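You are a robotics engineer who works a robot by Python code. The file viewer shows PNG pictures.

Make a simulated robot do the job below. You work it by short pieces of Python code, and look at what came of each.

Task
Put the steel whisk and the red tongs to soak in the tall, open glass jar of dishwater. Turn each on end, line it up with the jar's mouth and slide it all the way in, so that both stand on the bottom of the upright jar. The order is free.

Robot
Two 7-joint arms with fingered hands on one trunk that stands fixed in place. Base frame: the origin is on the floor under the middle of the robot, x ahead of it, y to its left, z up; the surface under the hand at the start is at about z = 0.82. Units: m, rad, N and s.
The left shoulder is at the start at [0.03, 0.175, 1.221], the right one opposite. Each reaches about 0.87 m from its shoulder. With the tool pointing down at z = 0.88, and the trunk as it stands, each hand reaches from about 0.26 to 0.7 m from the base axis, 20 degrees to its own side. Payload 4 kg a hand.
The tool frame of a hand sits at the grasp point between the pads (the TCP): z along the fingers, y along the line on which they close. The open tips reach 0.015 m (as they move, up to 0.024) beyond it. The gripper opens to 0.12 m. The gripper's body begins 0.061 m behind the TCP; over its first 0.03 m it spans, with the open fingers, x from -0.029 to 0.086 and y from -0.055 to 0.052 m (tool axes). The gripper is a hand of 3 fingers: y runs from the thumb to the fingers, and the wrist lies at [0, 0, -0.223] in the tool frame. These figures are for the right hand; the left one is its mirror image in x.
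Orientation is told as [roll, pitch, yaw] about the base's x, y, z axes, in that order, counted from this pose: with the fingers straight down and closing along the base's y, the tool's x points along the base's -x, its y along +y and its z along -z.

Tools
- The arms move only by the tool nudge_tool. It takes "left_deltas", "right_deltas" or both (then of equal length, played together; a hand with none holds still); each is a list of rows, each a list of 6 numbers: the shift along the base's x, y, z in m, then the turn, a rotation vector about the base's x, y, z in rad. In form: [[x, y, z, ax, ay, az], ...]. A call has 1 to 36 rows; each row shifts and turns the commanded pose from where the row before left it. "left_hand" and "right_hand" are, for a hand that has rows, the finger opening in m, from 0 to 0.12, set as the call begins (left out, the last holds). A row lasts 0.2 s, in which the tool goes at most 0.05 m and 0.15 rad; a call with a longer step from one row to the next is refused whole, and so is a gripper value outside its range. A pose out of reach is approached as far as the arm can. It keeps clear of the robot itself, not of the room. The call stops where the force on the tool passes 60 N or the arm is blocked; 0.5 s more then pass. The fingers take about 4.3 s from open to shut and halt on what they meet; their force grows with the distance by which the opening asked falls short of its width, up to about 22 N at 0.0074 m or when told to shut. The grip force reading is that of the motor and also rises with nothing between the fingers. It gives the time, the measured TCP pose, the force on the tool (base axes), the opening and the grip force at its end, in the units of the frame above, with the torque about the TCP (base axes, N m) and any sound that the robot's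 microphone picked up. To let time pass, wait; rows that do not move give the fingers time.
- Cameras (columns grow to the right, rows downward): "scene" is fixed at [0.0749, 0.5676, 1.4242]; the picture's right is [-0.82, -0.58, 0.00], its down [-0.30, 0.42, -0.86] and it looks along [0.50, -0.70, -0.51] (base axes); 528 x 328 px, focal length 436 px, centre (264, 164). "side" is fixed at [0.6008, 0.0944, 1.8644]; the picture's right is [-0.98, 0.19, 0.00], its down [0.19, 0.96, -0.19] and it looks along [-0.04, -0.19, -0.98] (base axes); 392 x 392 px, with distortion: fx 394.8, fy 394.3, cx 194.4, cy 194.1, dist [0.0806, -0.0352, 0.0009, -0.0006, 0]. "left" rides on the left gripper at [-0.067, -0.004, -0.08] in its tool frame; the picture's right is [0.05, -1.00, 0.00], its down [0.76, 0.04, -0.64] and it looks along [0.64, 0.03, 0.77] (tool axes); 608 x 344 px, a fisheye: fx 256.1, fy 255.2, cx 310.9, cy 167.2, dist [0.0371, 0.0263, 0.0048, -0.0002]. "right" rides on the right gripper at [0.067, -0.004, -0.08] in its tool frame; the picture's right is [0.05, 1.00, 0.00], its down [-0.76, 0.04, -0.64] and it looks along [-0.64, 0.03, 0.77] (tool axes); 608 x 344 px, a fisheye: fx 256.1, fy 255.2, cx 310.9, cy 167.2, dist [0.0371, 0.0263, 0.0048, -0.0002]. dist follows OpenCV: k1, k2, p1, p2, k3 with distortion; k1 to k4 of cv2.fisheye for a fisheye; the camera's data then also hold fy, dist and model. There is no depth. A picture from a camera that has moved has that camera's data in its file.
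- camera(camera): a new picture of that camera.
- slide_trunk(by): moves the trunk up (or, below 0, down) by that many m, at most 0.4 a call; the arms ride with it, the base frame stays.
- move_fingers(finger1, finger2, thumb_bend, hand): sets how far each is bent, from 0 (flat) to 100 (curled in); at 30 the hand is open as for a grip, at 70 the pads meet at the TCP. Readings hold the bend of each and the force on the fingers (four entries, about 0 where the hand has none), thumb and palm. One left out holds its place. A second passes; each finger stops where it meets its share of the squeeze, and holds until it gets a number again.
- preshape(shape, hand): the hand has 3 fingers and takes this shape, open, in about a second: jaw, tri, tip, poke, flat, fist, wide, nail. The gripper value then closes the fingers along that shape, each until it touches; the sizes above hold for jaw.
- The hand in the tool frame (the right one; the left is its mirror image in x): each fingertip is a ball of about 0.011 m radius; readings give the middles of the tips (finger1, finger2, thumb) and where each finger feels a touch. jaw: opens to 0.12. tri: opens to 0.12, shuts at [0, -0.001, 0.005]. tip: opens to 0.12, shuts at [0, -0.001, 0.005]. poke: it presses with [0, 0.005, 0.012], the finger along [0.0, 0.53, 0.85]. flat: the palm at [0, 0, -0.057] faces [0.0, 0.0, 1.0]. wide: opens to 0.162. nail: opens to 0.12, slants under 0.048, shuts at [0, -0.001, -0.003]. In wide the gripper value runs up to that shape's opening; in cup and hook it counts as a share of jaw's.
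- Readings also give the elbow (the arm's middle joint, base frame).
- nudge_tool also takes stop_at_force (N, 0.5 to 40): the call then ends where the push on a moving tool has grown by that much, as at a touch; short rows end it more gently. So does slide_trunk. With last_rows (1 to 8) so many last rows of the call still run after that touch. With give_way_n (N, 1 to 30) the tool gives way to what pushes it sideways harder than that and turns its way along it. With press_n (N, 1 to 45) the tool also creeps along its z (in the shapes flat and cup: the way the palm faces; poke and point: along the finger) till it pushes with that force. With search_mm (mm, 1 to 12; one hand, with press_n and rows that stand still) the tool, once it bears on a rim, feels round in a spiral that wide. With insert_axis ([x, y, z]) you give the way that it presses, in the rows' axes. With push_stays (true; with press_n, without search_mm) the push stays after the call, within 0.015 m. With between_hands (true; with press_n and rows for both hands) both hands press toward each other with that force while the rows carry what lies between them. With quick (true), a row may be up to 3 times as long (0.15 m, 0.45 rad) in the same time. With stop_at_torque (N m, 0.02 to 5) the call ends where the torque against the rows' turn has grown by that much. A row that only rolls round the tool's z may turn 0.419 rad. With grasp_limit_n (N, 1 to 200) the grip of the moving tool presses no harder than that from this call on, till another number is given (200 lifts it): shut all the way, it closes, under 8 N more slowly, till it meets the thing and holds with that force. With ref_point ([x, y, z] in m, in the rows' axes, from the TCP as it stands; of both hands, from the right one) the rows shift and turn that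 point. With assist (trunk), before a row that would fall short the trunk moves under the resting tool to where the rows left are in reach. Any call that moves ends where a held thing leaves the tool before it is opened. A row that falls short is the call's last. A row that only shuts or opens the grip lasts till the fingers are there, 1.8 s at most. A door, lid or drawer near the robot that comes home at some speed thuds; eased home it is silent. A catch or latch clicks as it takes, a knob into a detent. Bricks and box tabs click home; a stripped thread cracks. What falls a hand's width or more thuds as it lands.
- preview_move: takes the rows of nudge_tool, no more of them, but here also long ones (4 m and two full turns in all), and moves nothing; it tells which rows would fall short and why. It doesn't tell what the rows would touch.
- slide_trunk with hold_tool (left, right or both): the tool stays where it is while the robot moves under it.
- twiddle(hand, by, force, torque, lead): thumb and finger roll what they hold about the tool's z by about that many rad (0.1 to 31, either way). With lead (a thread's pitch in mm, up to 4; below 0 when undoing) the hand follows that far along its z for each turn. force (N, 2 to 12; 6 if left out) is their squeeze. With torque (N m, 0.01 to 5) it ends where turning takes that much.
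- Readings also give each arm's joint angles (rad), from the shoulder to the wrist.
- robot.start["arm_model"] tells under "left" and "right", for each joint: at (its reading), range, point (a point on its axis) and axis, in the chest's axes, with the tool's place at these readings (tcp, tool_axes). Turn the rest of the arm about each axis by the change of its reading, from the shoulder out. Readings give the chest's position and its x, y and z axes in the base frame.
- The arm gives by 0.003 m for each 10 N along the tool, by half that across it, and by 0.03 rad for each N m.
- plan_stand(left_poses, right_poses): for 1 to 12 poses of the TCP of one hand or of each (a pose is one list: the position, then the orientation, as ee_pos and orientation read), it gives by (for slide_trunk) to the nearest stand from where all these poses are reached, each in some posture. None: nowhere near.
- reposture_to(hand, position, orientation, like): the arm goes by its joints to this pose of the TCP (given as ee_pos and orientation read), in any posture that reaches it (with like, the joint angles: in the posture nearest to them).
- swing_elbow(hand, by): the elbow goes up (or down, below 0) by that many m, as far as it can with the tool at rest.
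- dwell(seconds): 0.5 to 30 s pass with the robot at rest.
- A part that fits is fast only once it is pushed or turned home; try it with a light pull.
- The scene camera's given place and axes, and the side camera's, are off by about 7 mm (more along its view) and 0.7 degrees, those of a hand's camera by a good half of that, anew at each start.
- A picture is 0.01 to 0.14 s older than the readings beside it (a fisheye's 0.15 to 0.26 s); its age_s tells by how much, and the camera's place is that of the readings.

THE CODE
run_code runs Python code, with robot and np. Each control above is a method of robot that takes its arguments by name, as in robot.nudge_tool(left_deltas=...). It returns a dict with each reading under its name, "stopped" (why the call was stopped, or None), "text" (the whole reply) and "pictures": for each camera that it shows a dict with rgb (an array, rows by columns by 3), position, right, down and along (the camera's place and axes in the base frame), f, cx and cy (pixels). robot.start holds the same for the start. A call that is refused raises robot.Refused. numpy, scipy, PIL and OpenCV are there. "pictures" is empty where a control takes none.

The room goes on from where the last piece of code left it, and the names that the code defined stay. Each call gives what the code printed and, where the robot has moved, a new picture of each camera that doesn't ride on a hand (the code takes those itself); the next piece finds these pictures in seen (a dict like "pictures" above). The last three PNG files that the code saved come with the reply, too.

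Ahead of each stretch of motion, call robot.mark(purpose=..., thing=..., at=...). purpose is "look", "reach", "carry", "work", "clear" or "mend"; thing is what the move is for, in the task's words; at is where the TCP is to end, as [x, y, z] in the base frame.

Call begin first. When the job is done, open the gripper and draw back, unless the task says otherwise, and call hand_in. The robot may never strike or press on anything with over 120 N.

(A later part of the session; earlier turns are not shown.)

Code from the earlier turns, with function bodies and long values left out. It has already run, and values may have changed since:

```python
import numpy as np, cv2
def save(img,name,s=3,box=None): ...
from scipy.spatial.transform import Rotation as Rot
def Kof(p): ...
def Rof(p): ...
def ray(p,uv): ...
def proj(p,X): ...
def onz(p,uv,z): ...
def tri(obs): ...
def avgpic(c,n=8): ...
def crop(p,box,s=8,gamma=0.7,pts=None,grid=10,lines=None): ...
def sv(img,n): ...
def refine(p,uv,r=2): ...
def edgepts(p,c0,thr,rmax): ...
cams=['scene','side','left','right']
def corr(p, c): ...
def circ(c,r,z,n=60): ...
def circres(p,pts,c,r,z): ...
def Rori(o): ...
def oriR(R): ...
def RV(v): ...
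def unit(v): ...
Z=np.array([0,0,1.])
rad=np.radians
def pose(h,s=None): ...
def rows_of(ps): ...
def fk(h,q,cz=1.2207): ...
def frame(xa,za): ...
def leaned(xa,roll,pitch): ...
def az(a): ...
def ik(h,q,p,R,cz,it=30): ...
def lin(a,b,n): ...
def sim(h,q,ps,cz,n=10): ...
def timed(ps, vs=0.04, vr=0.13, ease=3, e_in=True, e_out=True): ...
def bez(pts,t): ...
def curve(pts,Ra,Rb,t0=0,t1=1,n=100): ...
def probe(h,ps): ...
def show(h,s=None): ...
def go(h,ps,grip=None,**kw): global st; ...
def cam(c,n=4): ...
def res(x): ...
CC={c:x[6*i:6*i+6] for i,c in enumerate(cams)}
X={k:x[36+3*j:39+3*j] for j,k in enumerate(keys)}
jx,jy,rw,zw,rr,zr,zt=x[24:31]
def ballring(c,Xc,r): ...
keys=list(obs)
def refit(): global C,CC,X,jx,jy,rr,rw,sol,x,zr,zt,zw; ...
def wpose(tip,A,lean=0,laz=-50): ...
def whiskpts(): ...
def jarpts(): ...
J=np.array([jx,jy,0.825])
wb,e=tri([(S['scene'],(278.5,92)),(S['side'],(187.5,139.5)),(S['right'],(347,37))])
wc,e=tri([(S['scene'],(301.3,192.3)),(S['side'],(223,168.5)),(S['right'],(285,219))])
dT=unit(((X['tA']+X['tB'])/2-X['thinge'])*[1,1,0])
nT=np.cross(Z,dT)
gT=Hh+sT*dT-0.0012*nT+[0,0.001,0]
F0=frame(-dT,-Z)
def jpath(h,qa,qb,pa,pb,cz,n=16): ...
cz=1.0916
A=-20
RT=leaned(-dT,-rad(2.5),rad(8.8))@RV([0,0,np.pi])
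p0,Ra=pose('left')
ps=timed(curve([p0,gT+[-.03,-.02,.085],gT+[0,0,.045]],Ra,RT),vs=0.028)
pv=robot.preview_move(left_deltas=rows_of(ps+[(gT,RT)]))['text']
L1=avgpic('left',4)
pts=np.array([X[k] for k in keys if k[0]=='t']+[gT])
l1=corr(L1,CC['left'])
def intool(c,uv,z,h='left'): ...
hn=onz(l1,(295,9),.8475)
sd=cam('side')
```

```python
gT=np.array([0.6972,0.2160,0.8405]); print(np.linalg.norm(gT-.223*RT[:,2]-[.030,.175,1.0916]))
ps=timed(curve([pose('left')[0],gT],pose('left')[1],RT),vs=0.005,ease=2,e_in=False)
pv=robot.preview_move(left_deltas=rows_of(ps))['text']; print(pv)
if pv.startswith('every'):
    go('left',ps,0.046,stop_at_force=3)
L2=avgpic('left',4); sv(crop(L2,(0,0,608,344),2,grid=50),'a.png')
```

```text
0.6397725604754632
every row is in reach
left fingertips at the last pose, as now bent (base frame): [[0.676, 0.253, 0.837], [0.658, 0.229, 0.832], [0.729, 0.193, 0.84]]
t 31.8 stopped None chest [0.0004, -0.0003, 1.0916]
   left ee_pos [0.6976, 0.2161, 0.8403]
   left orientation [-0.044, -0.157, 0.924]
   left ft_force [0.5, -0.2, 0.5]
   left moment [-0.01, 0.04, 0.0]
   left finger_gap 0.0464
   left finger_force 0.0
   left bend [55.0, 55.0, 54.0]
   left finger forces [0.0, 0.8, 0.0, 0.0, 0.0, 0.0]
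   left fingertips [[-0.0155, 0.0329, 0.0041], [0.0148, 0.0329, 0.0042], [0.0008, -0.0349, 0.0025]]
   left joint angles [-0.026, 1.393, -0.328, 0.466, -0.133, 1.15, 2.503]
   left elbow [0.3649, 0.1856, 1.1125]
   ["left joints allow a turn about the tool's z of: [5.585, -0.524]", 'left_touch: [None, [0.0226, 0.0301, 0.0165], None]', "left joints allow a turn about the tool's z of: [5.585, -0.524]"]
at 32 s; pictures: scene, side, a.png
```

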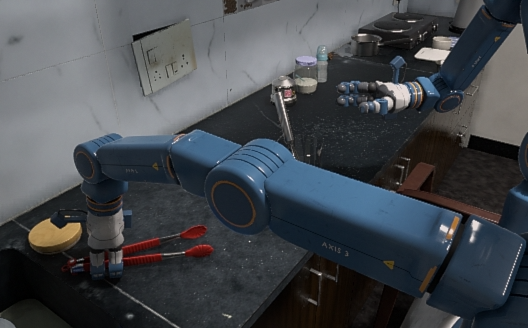

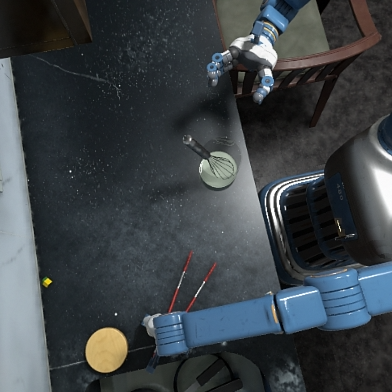

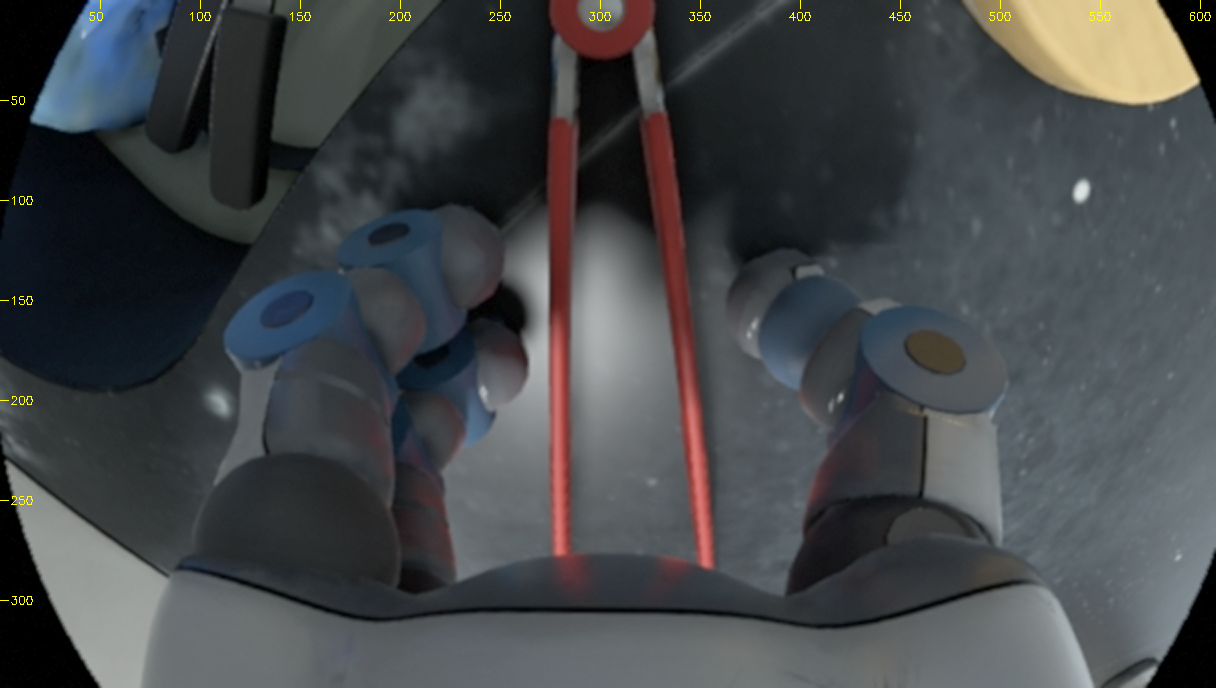

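```python
st=robot.nudge_tool(left_deltas=[[0]*6],left_hand=0.0); show('left')
L3=avgpic('left',4); sv(crop(L3,(0,0,608,344),2,grid=50),'a.png')
S={c:cam(c) for c in cams}
sv(crop(S['scene'],(55,215,220,295),8),'b.png')
sv(np.hstack([crop(S['side'],(160,235,235,320),8),crop(S['right'],(235,80,310,165),8)]),'c.png')
```

```text
t 34.3 stopped None chest [0.0005, -0.0002, 1.0916]
   left ee_pos [0.6973, 0.2147, 0.8422]
   left orientation [-0.043, -0.16, 0.921]
   left ft_force [0.3, 0.8, 0.0]
   left moment [0.01, -0.03, -0.02]
   left finger_gap 0.0195
   left finger_force 15.2
   left bend [73.0, 66.0, 64.0]
   left finger forces [4.4, 3.6, 0.0, 0.0, 7.8, 0.0]
   left fingertips [[-0.0159, 0.0162, 0.0032], [0.0143, 0.0186, 0.0038], [-0.0007, -0.0181, 0.0004]]
   left joint angles [-0.03, 1.388, -0.33, 0.478, -0.133, 1.143, 2.505]
   left elbow [0.3645, 0.187, 1.1169]
   ["left joints allow a turn about the tool's z of: [5.585, -0.524]", 'left_mean force: [-0.12, 0.16, 0.61]', 'left_touch: [[-0.0149, 0.0065, 0.0032], [0.016, 0.0098, 0.0031], [-0.0017, -0.0077, 0.0008]]', "left joints allow a turn about the tool's z of: [5.585, -0.524]"]
at 34 s; pictures: scene, side, a.png, b.png, c.png
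```

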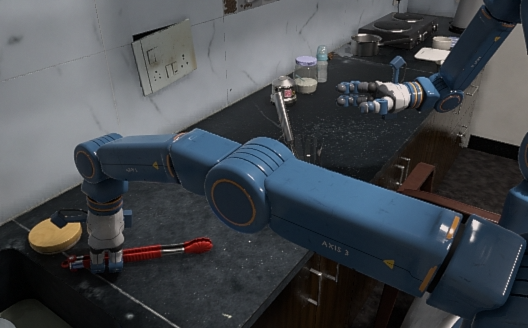

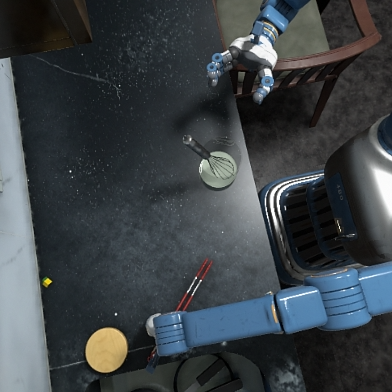

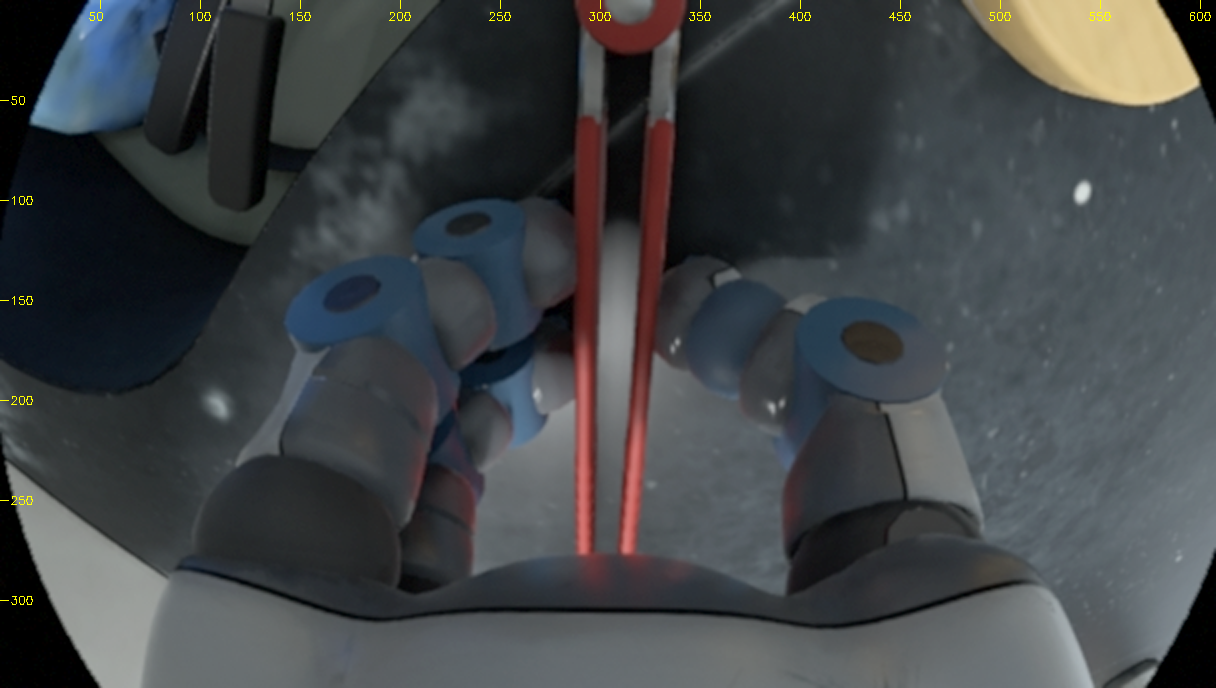

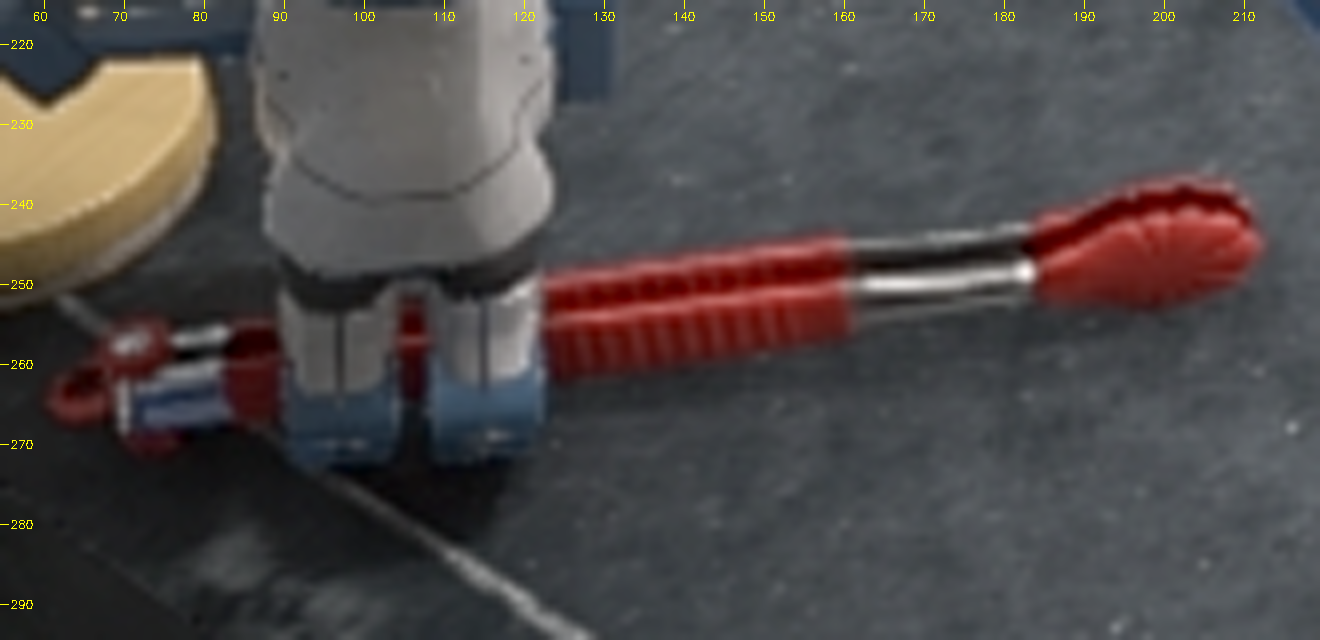

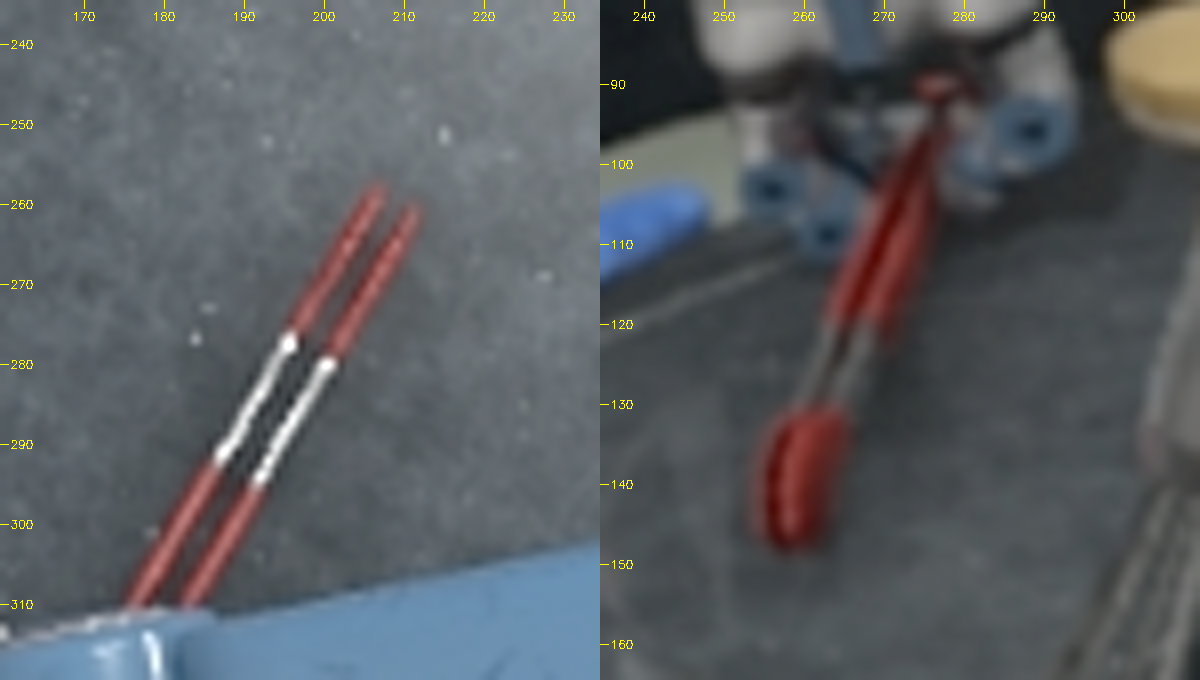

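```python
r=robot.camera(camera='left'); print(r['text']); print([k for k in r])
if 'left_finger_gap' not in r:
    st=robot.dwell(seconds=0.5); show('left')
L4=avgpic('left',4); print(np.abs(L4['rgb'].astype(int)-L3['rgb']).mean())
```

```text
taken
['stopped', 'text', 'taken', 'pictures']
t 34.8 stopped None chest [0.0006, -0.0002, 1.0916]
   left ee_pos [0.6972, 0.2148, 0.842]
   left orientation [-0.044, -0.16, 0.922]
   left ft_force [0.1, -0.7, 0.6]
   left moment [0.05, 0.01, -0.01]
   left finger_gap 0.0195
   left finger_force 15.8
   left bend [73.0, 66.0, 64.0]
   left finger forces [4.6, 3.5, 0.0, 0.1, 7.9, 0.0]
   left fingertips [[-0.0159, 0.0162, 0.0032], [0.0143, 0.0186, 0.0038], [-0.0007, -0.0181, 0.0004]]
   left joint angles [-0.03, 1.388, -0.33, 0.478, -0.133, 1.143, 2.505]
   left elbow [0.3645, 0.187, 1.1169]
   ['left_mean force: [0.26, -0.1, -0.38]', 'left_touch: [[-0.0154, 0.0067, 0.0028], [0.0163, 0.0088, 0.0025], [-0.0006, -0.0078, 0.0016]]']
1.6223336775805794
at 35 s; pictures: scene, side
```

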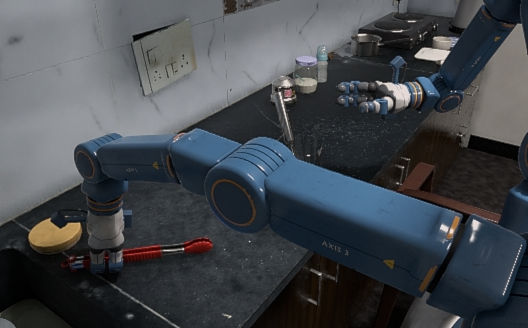

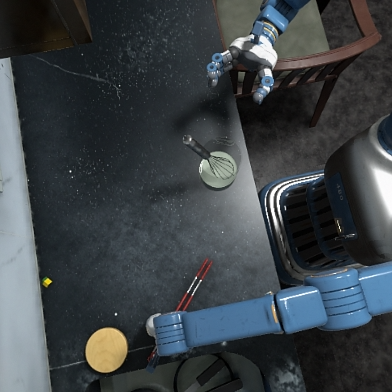

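```python
pg,Rg=pose('left')
tp,e=tri([(S['scene'],(211.7,242.7)),(S['side'],(209.3,258.8)),(S['right'],(257.3,146))]); print(tp,e)
hp,e=tri([(S['scene'],(71,257.3)),(corr(L3,CC['left']),(315,0))]); print(hp,e)
tT=Rg.T@(tp+[0,.002,0]-pg); print('tip in tool',tT, 'hinge',Rg.T@(hp-[0,0,.013]-pg))
tT=Rg.T@(np.array([tp[0],tp[1]+.002,0.835])-pg)
hT=Rg.T@(np.array([0,0,0.835-pg[2]]))*[0,0,1]; print(tT,hT)
def setT(tip):
    global tT,aT,FT
    tT=tip; aT=unit(hT-tT); FT=frame(aT,np.array([0,0,1.])-aT*aT[2])
setT(tT)
def tpose(tip,A,lean=0,laz=140):
    R=RV(np.cross(Z,az(laz))*rad(lean))@frame(Z,az(A))@FT.T
    return np.array(tip)-R@tT,R
# whisk as a body of revolution
uw=unit(wb-wc); w0=wb-0.275*uw; print('whisk tip',w0)
ss=np.linspace(0,.285,58); rs=np.interp(ss,[0,.005,.015,.035,.055,.09,.13,.155,.163,.285],[0.002,.012,.021,.027,.027,.021,.011,.007,.01,.01])
e1=unit(np.cross(uw,Z)); e2=np.cross(uw,e1)
WS=np.array([w0+s*uw+r*(e1*np.cos(a)+e2*np.sin(a)) for s,r in zip(ss,rs) for a in np.linspace(0,6.28,36)])
from scipy.spatial import cKDTree
WT=cKDTree(WS)
def tongpts(p,R):
    F=R@FT; t=p+R@tT; out=[]
    for s in np.arange(0,.283,.008):
        hw=np.interp(s,[0,.008,.025,.045,.06,.1,.28],[.005,.011,.0145,.011,.007,.009,.011])
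        for a in (-1,1):
            for b in (-1,0,1): out.append(t+F@[s,a*.0098,b*hw])
    return np.array(out)
def clear(p,R):
    q=tongpts(p,R); inn=q[q[:,2]<zr]
    return (0.0474-np.linalg.norm((inn-J)[:,:2],axis=1).max() if len(inn) else 1), WT.query(q)[0].min()
best=[]
for A in (-35,-45,-55):
    for a in range(20,91,10):
        for r_ in (.022,.025,.028,.031):
            cs=np.array([clear(*tpose(J+r_*az(a)+[0,0,h],A)) for h in np.arange(0,.17,.02)]).min(0)
            best.append((round(cs.min(),4),A,a,r_,cs.round(4).tolist()))
for b in sorted(best,reverse=True)[:10]: print(b)
```

```text
[0.56162715 0.0652298  0.83715124] [0.0016, 0.0015, 0.0028]
[0.73793398 0.25949124 0.85638944] [0.0008, 0.0008]
tip in tool [ 0.19772684  0.01765426 -0.02780101] hinge [-0.05967526 -0.00508665  0.00845487]
[ 0.19806957  0.01774767 -0.02567929] [0.        0.        0.0069039]
whisk tip [ 0.4645753  -0.14671962  0.82048648]
(np.float64(0.0031), -45, 50, 0.031, [0.0033, 0.0031])
(np.float64(0.0031), -45, 40, 0.031, [0.0033, 0.0031])
(np.float64(0.0025), -35, 60, 0.031, [0.0033, 0.0025])
(np.float64(0.0025), -55, 40, 0.031, [0.0033, 0.0025])
(np.float64(0.0022), -55, 30, 0.031, [0.0033, 0.0022])
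(np.float64(0.0018), -35, 50, 0.031, [0.0033, 0.0018])
(np.float64(0.0018), -35, 40, 0.031, [0.0018, 0.0019])
(np.float64(0.0018), -45, 60, 0.031, [0.0018, 0.0023])
(np.float64(0.0018), -45, 30, 0.031, [0.0018, 0.0022])
(np.float64(0.0016), -55, 50, 0.031, [0.0018, 0.0016])
at 35 s; pictures: none, as the robot has not moved
```

```python
from scipy.optimize import minimize
J=np.array([jx,jy,0.827])
def ins(v):
    return tpose(J+[v[0],v[1],.185],v[6]*1000,2,v[5]*1000),tpose(J+[v[2],v[3],0],v[4]*1000,7,v[5]*1000)
def cl(v):
    a,b=ins(v); return np.array([clear(*q) for q in lin(a,b,12)])
def f(v):
    c=cl(v); c[:,0]-=.001; c[:4,0]-=.006; return np.log(np.exp(-c/0.0007).sum())*0.0007+0.02*abs(v[4]-v[6])+0.01*abs(v[4]+.045)
o=minimize(f,[0.005,.02,.023,.019,-.045,.165,-.045],method='Nelder-Mead',options=dict(maxfev=500)); vI=o.x; print(vI.round(4)); print(cl(vI).round(4).T)
top,end=ins(vI)
def simq(h,q,ps,cz=1.0916):
    Q=[np.array(q)];E=[]
    for p,R in ps[1:]:
        q,e=ik(h,q,p,R,cz,8); Q.append(q);E.append(e)
    return np.array(Q),max(E)
def carry(top,bulge,n=100):
    cv=curve([pg,pg+[-.015,0,.2],top[0]+[0.05,0.16,0.03],top[0]],Rg,top[1],0.04,1,n)
    return [(p,RV(Z*rad(bulge)*np.sin(np.pi*t)**2)@R) for (p,R),t in zip(cv,np.linspace(0,1,n+1))]
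for b in (-15,-8,0,8,15):
    ps=timed(carry(top,b),vs=.035,vr=.12)
    Q,e=simq('left',st['left_joint angles'],ps+lin(top,end,6))
    print(b,len(ps),np.abs(np.diff(Q,axis=0)).max(0).round(2),Q[len(ps)-1].round(2),Q[-1].round(2),round(e,4))
```

```text
[ 0.0053  0.0192  0.0225  0.0209 -0.0451  0.1733 -0.045 ]
[[1.     0.0153 0.0112 0.0099 0.0095 0.009  0.0086 0.0081 0.0075 0.007
  0.0064 0.0057]
 [0.028  0.0213 0.0165 0.0106 0.0043 0.0015 0.0012 0.0017 0.0012 0.0017
  0.0014 0.0014]]
-15 26 [0.18 0.13 0.22 0.19 0.08 0.12 0.11] [ 0.2   0.62  0.82  2.23 -0.28 -0.95  1.09] [ 0.21  1.14  0.53  2.17 -0.73 -1.31  0.92] 0.0001
-8 26 [0.05 0.13 0.05 0.19 0.05 0.13 0.09] [-0.49  0.46  0.01  2.23 -0.35 -1.07  1.54] [-0.36  1.02 -0.08  2.17 -0.51 -1.65  1.38] 0.0001
0 26 [0.12 0.13 0.12 0.19 0.06 0.14 0.07] [-1.2   0.63 -0.84  2.23 -0.36 -1.22  1.98] [-0.89  1.2  -0.63  2.17 -0.17 -1.83  1.89] 0.0001
8 26 [0.16 0.13 0.17 0.19 0.08 0.16 0.06] [-1.44  0.9  -1.2   2.23 -0.31 -1.34  2.32] [-1.09  1.37 -0.84  2.17  0.03 -1.85  2.17] 0.0001
15 26 [0.17 0.13 0.18 0.19 0.09 0.16 0.09] [-1.51  1.09 -1.35  2.23 -0.27 -1.4   2.52] [-1.18  1.49 -0.95  2.17  0.14 -1.84  2.34] 0.0003
at 35 s; pictures: none, as the robot has not moved
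```

```python
CV=carry(top,-10.5)
for p,R in CV[::8]:
    t=p+R@tT; print(p.round(3),t.round(3),np.linalg.norm((t-J)[:2]).round(3),round(clear(p,R)[1],3))
probe('left',CV[::5]+lin(top,end,3))
k=20
ps=timed(CV[:k+1],vs=.03,vr=.1,ease=2); print(len(ps))
robot.mark(purpose='carry',thing='red tongs',at=list(map(float,end[0])))
go('left',ps)
S={c:cam(c) for c in cams}
pts=tongpts(*pose('left'))[::1]
sv(np.vstack([crop(S[c],(0,0,608,344),2,pts=pts,grid=50) for c in ('left','right')]),'b.png')
```

```text
[0.697 0.215 0.842] [0.562 0.067 0.835] 0.229 0.204
[0.691 0.211 0.89 ] [0.553 0.066 0.882] 0.226 0.199
[0.681 0.202 0.937] [0.533 0.068 0.919] 0.223 0.198
[0.667 0.186 0.983] [0.507 0.072 0.947] 0.224 0.203
[0.651 0.165 1.026] [0.482 0.077 0.964] 0.23 0.211
[0.632 0.14  1.067] [0.466 0.079 0.974] 0.233 0.217
[0.612 0.111 1.105] [0.46  0.073 0.979] 0.229 0.213
[0.591 0.079 1.138] [0.465 0.057 0.983] 0.212 0.199
[0.57  0.044 1.166] [0.477 0.032 0.989] 0.185 0.177
[0.549 0.008 1.188] [ 0.491 -0.001  0.997] 0.152 0.147
[ 0.529 -0.031  1.204] [ 0.502 -0.037  1.006] 0.115 0.112
[ 0.512 -0.069  1.213] [ 0.509 -0.075  1.013] 0.078 0.076
[ 0.496 -0.108  1.215] [ 0.506 -0.114  1.014] 0.04 0.045
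   n 23 1 every row is in reach
   n 23 -1 every row is in reach
8
t 36.8 stopped None chest [0.0007, -0.0002, 1.0915]
   left ee_pos [0.6754, 0.197, 0.9598]
   left orientation [-0.144, -0.241, 0.787]
   left ft_force [-0.4, -0.8, -1.4]
   left moment [0.05, -0.07, 0.03]
   left finger_gap 0.0175
   left finger_force 21.7
   left bend [74.0, 73.0, 65.0]
   left finger forces [7.8, 5.6, 0.0, 0.0, 13.1, 0.1]
   left fingertips [[-0.0164, 0.0129, 0.0023], [0.0146, 0.016, 0.0028], [0.0004, -0.0156, 0.0009]]
   left joint angles [-0.199, 0.956, -0.339, 1.047, -0.178, 0.897, 2.421]
   left elbow [0.3176, 0.1861, 1.2604]
   ["left joints allow a turn about the tool's z of: [5.76, -1.047]", 'left_touch: [[-0.0148, 0.0056, 0.0022], [0.0159, 0.0073, 0.0014], [-0.0007, -0.0069, 0.0012]]', "left joints allow a turn about the tool's z of: [5.76, -1.047]"]
at 37 s; pictures: scene, side, b.png
```

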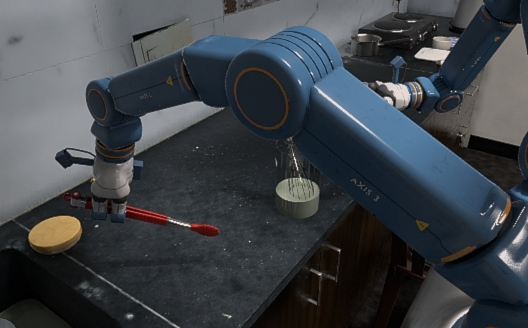

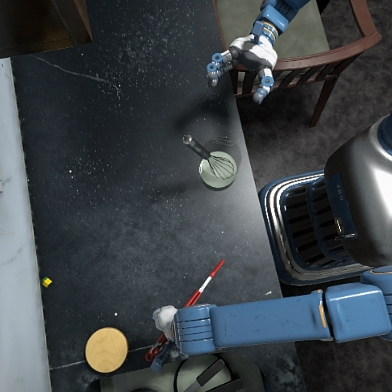

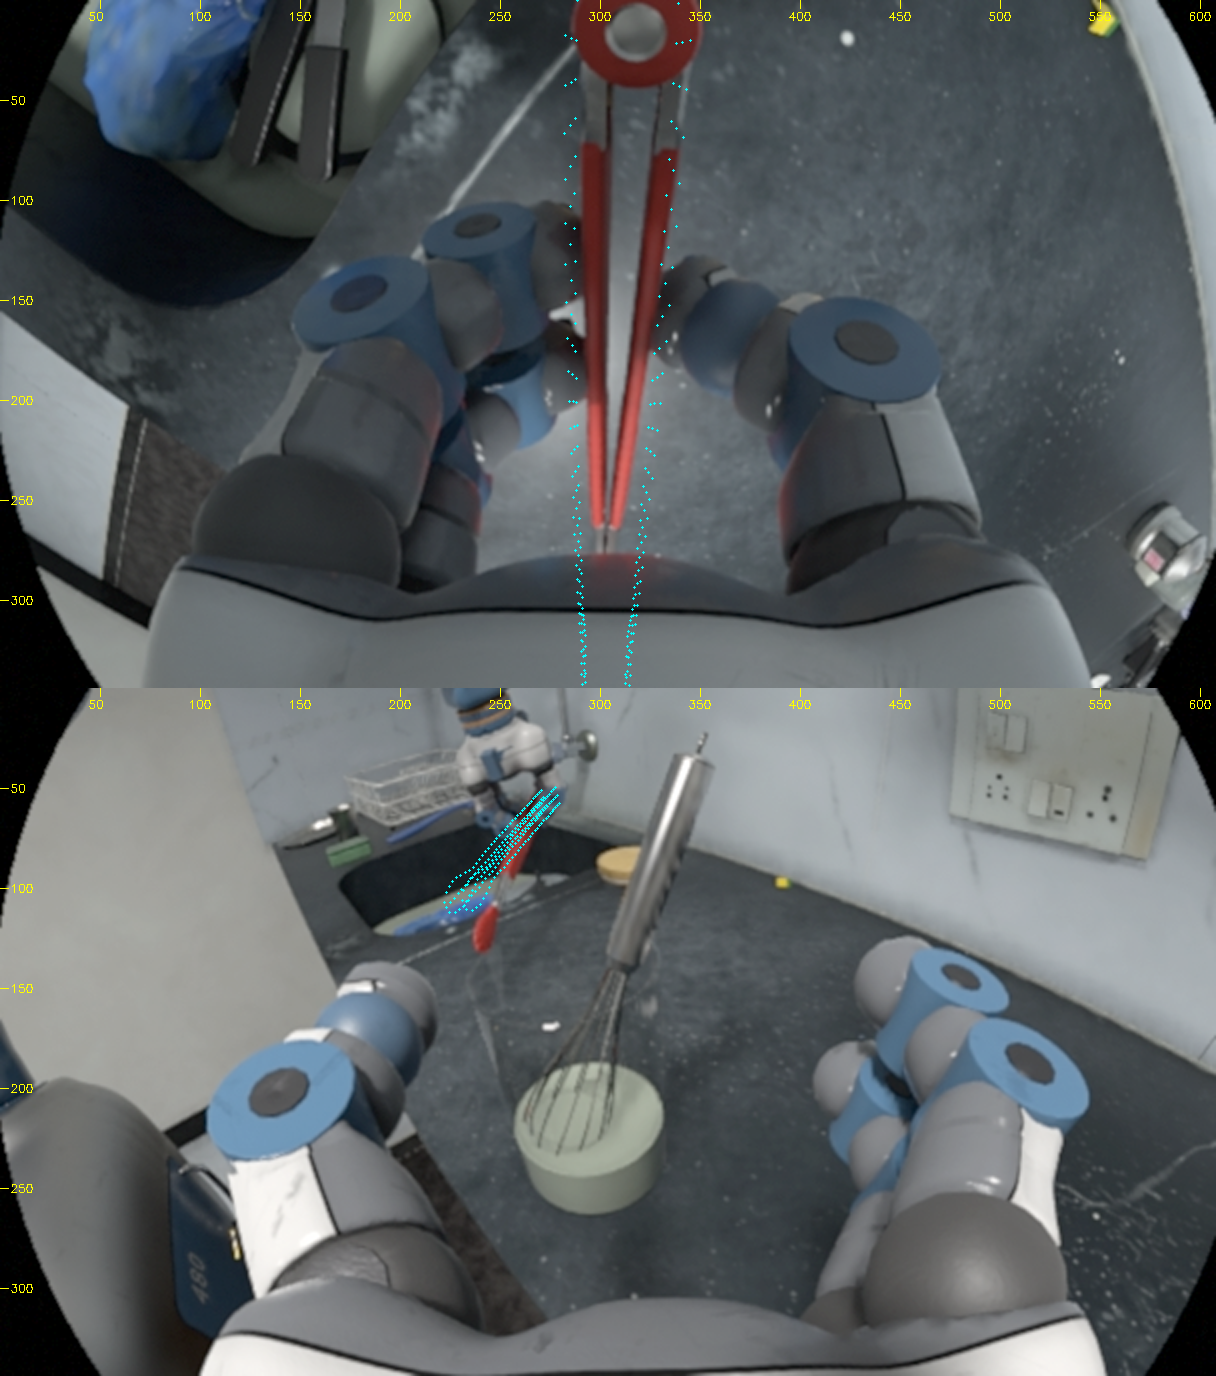

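```python
def redmask(p):
    a=p['rgb'].astype(float); return (a[...,0]>1.55*a[...,1])&(a[...,0]>1.55*a[...,2])&(a[...,0]>55)
def redtip(c,guess,base,R=25):
    g=proj(c,guess)[0]; d=unit(g-proj(c,base)[0]); vv,uu=np.nonzero(redmask(c)); q=np.c_[uu,vv].astype(float)
    q=q[np.linalg.norm(q-g,axis=1)<R]
    if len(q)<4: return None
    s=q@d; return q[s>s.max()-1.5].mean(0)+d*0.9
p,R=pose('left'); g=p+R@(tT+[0,0,.04])
ob=[(S[c],redtip(S[c],g,p)) for c in ('scene','side','right')]; print([o[1] for o in ob])
tp,e=tri(ob); print(tp,e,R.T@(tp-p))
sv(crop(S['scene'],(55,175,230,255),7),'a.png')
sv(np.hstack([crop(S['side'],(165,240,240,325),8),crop(S['right'],(215,50,290,135),8)]),'c.png')
```

```text
[array([218.45538055, 231.8834865 ]), array([222.7320492 , 259.67410493]), array([238.86059025, 131.71303834])]
[0.53318131 0.07352331 0.88210397] [0.0027, 0.0013, 0.0028] [0.20096854 0.01780657 0.02835304]
at 37 s; pictures: a.png, c.png
```

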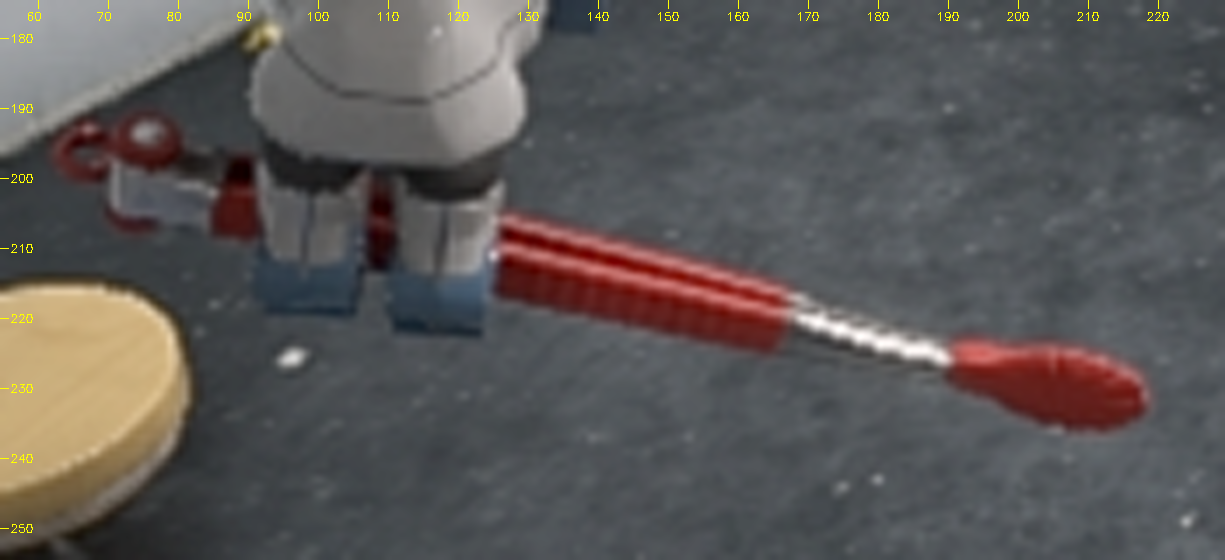

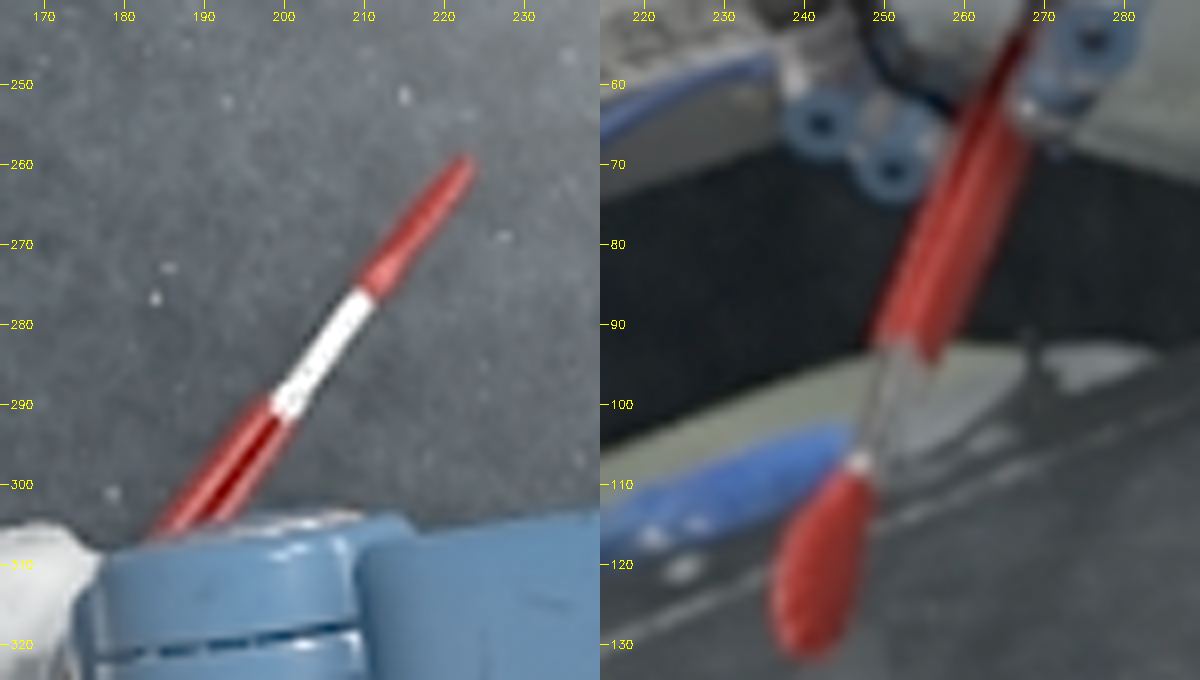

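```python
hT=np.array([0,0,.004]); setT(R.T@(tp+[0,.001,0]-p))
def tongpts(p,R):
    F=R@FT; t=p+R@tT; out=[]
    for s in np.arange(0,.283,.008):
        hw=np.interp(s,[0,.008,.025,.045,.06,.1,.28],[.005,.011,.0145,.011,.007,.009,.011]); ht=np.interp(s,[0,.06,.26],[.004,.005,.0105])
        for a in (-1,1):
            for b in (-1,0,1): out.append(t+F@[s,a*ht,b*hw])
    return np.array(out)
def f(v):
    c=cl(v); c[:4,0]-=.006; return np.log(np.exp(-c/0.0007).sum())*0.0007+0.02*abs(v[4]-v[6])+0.01*abs(v[4]+.045)
o=minimize(f,[0.007,.022,.025,.022,-.045,.17,-.045],method='Nelder-Mead',options=dict(maxfev=400)); vI=o.x; print(vI.round(4)); print(cl(vI).round(4).T)
top,end=ins(vI)
p1,R1=pose('left')
def carry2(bulge,n=100):
    cv=curve([p1,p1+[-.04,-.04,.15],top[0]+[0.04,0.13,0.025],top[0]],R1,top[1],0,1,n)
    return [(p,RV(Z*rad(bulge)*np.sin(np.pi*t)**2)@R) for (p,R),t in zip(cv,np.linspace(0,1,n+1))]
for b in (-20,-16,-12,-8,-4,0):
    ps=timed(carry2(b),vs=.03,vr=.11)
    Q,e=simq('left',st['left_joint angles'],ps+lin(top,end,6))
    print(b,len(ps),np.abs(np.diff(Q,axis=0)).max(0).round(2),Q[len(ps)-1].round(2),Q[-1].round(2),round(e,4))
for p,R in carry2(-12)[::10]:
    t=p+R@tT; print(p.round(3),t.round(3),np.linalg.norm((t-J)[:2]).round(3),round(clear(p,R)[1],3))
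```

```text
[ 0.0079  0.0198  0.0221  0.0269 -0.0353  0.1746 -0.0284]
[[1.     0.0192 0.0155 0.0138 0.013  0.0122 0.0114 0.0105 0.0097 0.0088
  0.008  0.0071]
 [0.0265 0.0216 0.0185 0.0162 0.0124 0.0094 0.0079 0.0078 0.008  0.0082
  0.0079 0.0076]]
-20 22 [0.43 0.1  0.41 0.11 0.15 0.13 0.09] [-1.53  0.57 -0.98  2.17  0.09 -0.64  1.76] [-1.13  1.07 -0.73  2.29 -0.01 -1.4   1.95] 0.0
-16 21 [0.37 0.1  0.35 0.11 0.12 0.14 0.11] [-1.66  0.73 -1.2   2.17 -0.09 -0.64  2.09] [-1.27  1.2  -0.89  2.29  0.03 -1.4   2.15] 0.0
-12 21 [0.32 0.11 0.31 0.12 0.1  0.13 0.1 ] [-1.72  0.87 -1.33  2.17 -0.21 -0.66  2.33] [-1.36  1.32 -1.    2.29  0.06 -1.39  2.31] 0.0001
-8 21 [0.25 0.11 0.25 0.12 0.09 0.13 0.1 ] [-1.75  0.97 -1.4   2.17 -0.3  -0.69  2.5 ] [-1.42  1.42 -1.07  2.29  0.08 -1.38  2.43] 0.0001
-4 21 [0.22 0.11 0.21 0.12 0.09 0.13 0.09] [-1.76  1.05 -1.46  2.17 -0.35 -0.71  2.62] [-1.46  1.49 -1.12  2.29  0.1  -1.37  2.52] 0.0001
0 21 [0.19 0.1  0.18 0.12 0.09 0.12 0.09] [-1.77  1.11 -1.5   2.17 -0.39 -0.74  2.72] [-1.49  1.55 -1.15  2.29  0.11 -1.37  2.59] 0.0001
[0.675 0.197 0.96 ] [0.533 0.075 0.882] 0.23 0.203
[0.662 0.182 1.004] [0.518 0.077 0.906] 0.231 0.205
[0.645 0.16  1.046] [0.501 0.079 0.928] 0.231 0.209
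[0.626 0.133 1.086] [0.488 0.076 0.949] 0.228 0.21
[0.606 0.102 1.122] [0.479 0.064 0.967] 0.217 0.204
[0.585 0.067 1.153] [0.475 0.042 0.984] 0.196 0.19
[0.564 0.03  1.179] [0.475 0.011 0.997] 0.165 0.167
[ 0.543 -0.01   1.199] [ 0.478 -0.025  1.007] 0.129 0.134
[ 0.524 -0.05   1.212] [ 0.484 -0.062  1.014] 0.092 0.1
[ 0.508 -0.09   1.218] [ 0.493 -0.097  1.015] 0.055 0.066
[ 0.494 -0.13   1.215] [ 0.504 -0.133  1.012] 0.021 0.032
at 37 s; pictures: none, as the robot has not moved
```

```python
def full(v): return np.r_[v[:4],-.045,.17,-.045]
o=minimize(lambda v:f(full(v)),[0.008,.02,.025,.024],method='Nelder-Mead',options=dict(maxfev=200)); vI=full(o.x); print(vI.round(4)); print(cl(vI).round(4).T)
top,end=ins(vI)
qa,_=ik('left',st['left_joint angles'],p1,R1,cz,50)
qb,_=ik('left',[-0.25,0.45,0.25,2.2,-0.35,-0.8,1.4],*top,cz,100); print(qa.round(2),qb.round(2))
def carry3(n=100):
    out=[]
    for t in np.linspace(0,1,n+1):
        tgt=bez([p1,p1+[-.04,-.04,.15],top[0]+[0.04,0.13,0.025],top[0]],t); q=qa+(qb-qa)*t
        for _ in range(8):
            p0=fk('left',q,cz)[0]; Jm=np.array([(fk('left',q+np.eye(7)[i]*1e-4,cz)[0]-p0)/1e-4 for i in (0,1,3)]).T
            q[[0,1,3]]+=np.linalg.solve(Jm,tgt-p0)
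        out.append((tgt,Rot.from_matrix(fk('left',q,cz)[1]).as_matrix()))
    return out
CV=carry3(); ps=timed(CV,vs=.03,vr=.11)
Q,e=simq('left',st['left_joint angles'],ps+lin(top,end,6))
print(len(ps),np.abs(np.diff(Q,axis=0)).max(0).round(2),Q[len(ps)-1].round(2),Q[-1].round(2),round(e,4))
for p,R in CV[::10]:
    t=p+R@tT; print(p.round(3),t.round(3),np.linalg.norm((t-J)[:2]).round(3),round(clear(p,R)[1],3))
probe('left',ps+lin(top,end,3))
```

```text
[ 0.0166  0.0154  0.0266  0.0235 -0.045   0.17   -0.045 ]
[[1.     0.018  0.0151 0.0138 0.0129 0.012  0.0111 0.0102 0.0093 0.0084
  0.0075 0.0066]
 [0.0185 0.0141 0.0112 0.009  0.0093 0.0085 0.0083 0.0084 0.0081 0.0081
  0.0074 0.0068]]
[-0.2   0.96 -0.34  1.04 -0.18  0.9   2.42] [-0.31  0.36  0.27  2.11 -0.23 -0.55  1.44]
21 [0.06 0.1  0.04 0.11 0.03 0.12 0.06] [-0.54  0.35  0.01  2.11 -0.32 -0.58  1.59] [-0.42  0.82 -0.08  2.24 -0.4  -1.26  1.42] 0.0
[0.675 0.197 0.96 ] [0.533 0.075 0.882] 0.23 0.203
[0.662 0.182 1.004] [0.515 0.072 0.917] 0.225 0.202
[0.646 0.16  1.046] [0.498 0.066 0.944] 0.218 0.2
[0.628 0.133 1.086] [0.485 0.055 0.964] 0.208 0.195
[0.609 0.101 1.122] [0.477 0.042 0.979] 0.195 0.188
[0.589 0.066 1.153] [0.475 0.024 0.99 ] 0.178 0.176
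[0.57  0.028 1.179] [0.478 0.001 1.   ] 0.155 0.157
[ 0.551 -0.012  1.199] [ 0.485 -0.026  1.007] 0.127 0.13
[ 0.533 -0.053  1.212] [ 0.495 -0.059  1.013] 0.094 0.098
[ 0.517 -0.093  1.218] [ 0.504 -0.096  1.015] 0.057 0.062
[ 0.503 -0.133  1.215] [ 0.513 -0.137  1.012] 0.023 0.024
   n 23 1 every row is in reach
   n 23 -1 left hand would fall short: row 31 (row 31: joint 2, 7 at its end (1 is at the shoulder); short by 0.002 m and 0.122 rad; another posture of the arm reaches the last pose; with assist the robot looks
at 37 s; pictures: scene, side
```

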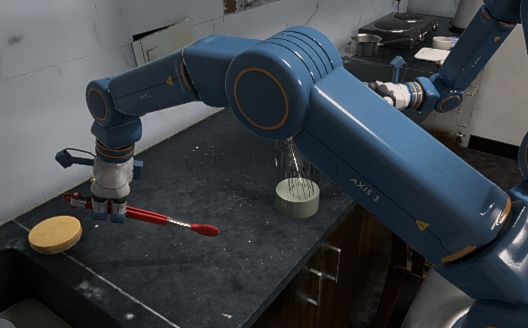

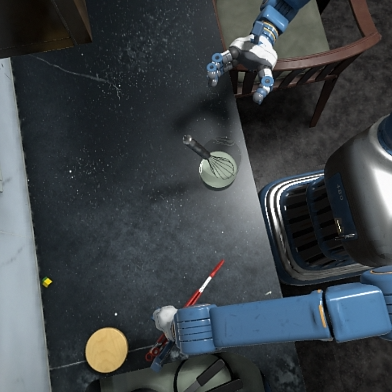

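```python
vI[:2]=[0.009,0.020]; top,end=ins(vI)
qb,_=ik('left',qb,*top,cz,100)
ps=timed(carry3(),vs=.03,vr=.11)
pv=robot.preview_move(left_deltas=rows_of(ps))['text']; print(pv)
if pv.startswith('every'):
    robot.mark(purpose='carry',thing='red tongs',at=list(map(float,end[0])))
    go('left',ps)
S={c:cam(c) for c in cams}
def views():
    pts=np.vstack([tongpts(*pose('left'))[::5],jarpts()])
    sv(np.hstack([crop(S['scene'],(250,70,360,230),6,pts=pts),crop(S['side'],(170,80,280,240),6,pts=pts)]),'a.png')
    sv(np.vstack([crop(S[c],(0,0,608,344),2,pts=pts,grid=50) for c in ('left','right')]),'b.png')
views()
p,R=pose('left'); g=p+R@tT
print({c:(redtip(S[c],g,p),proj(S[c],g)[0].round(1)) for c in cams})
```

```text
every row is in reach
left fingertips at the last pose, as now bent (base frame): [[0.508, -0.121, 1.229], [0.507, -0.119, 1.198], [0.485, -0.141, 1.215]]
t 41.2 stopped None chest [0.0003, -0.0002, 1.0921]
   left ee_pos [0.4937, -0.1273, 1.215]
   left orientation [-0.708, -1.454, -0.073]
   left ft_force [-0.5, -0.6, -1.5]
   left moment [0.01, 0.03, -0.02]
   left finger_gap 0.0166
   left finger_force 21.6
   left bend [74.0, 73.0, 65.0]
   left finger forces [8.4, 6.1, 0.1, 0.0, 14.4, 0.0]
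   left fingertips [[-0.0151, 0.0138, 0.0028], [0.0152, 0.0158, 0.0016], [0.0004, -0.0156, 0.0009]]
   left joint angles [-0.6, 0.328, -0.059, 2.15, -0.321, -0.599, 1.613]
   left elbow [0.1489, 0.2051, 1.4041]
   ["left joints allow a turn about the tool's z of: [4.887, -4.014]", 'left_touch: [[-0.014, 0.006, 0.0033], [0.0159, 0.0073, 0.0016], [-0.0011, -0.008, 0.0025]]', "left joints allow a turn about the tool's z of: [4.887, -4.014]"]
{'scene': (array([295.74842659, 137.29852111]), array([291.2, 135. ])), 'side': (None, array([219.8, 162.1])), 'left': (array([312.75337353, 275.2987914 ]), array([303.1, 291.5])), 'right': (array([256.681396  , 108.54819687]), array([271.9, 102.2]))}
at 41 s; pictures: scene, side, a.png, b.png
```

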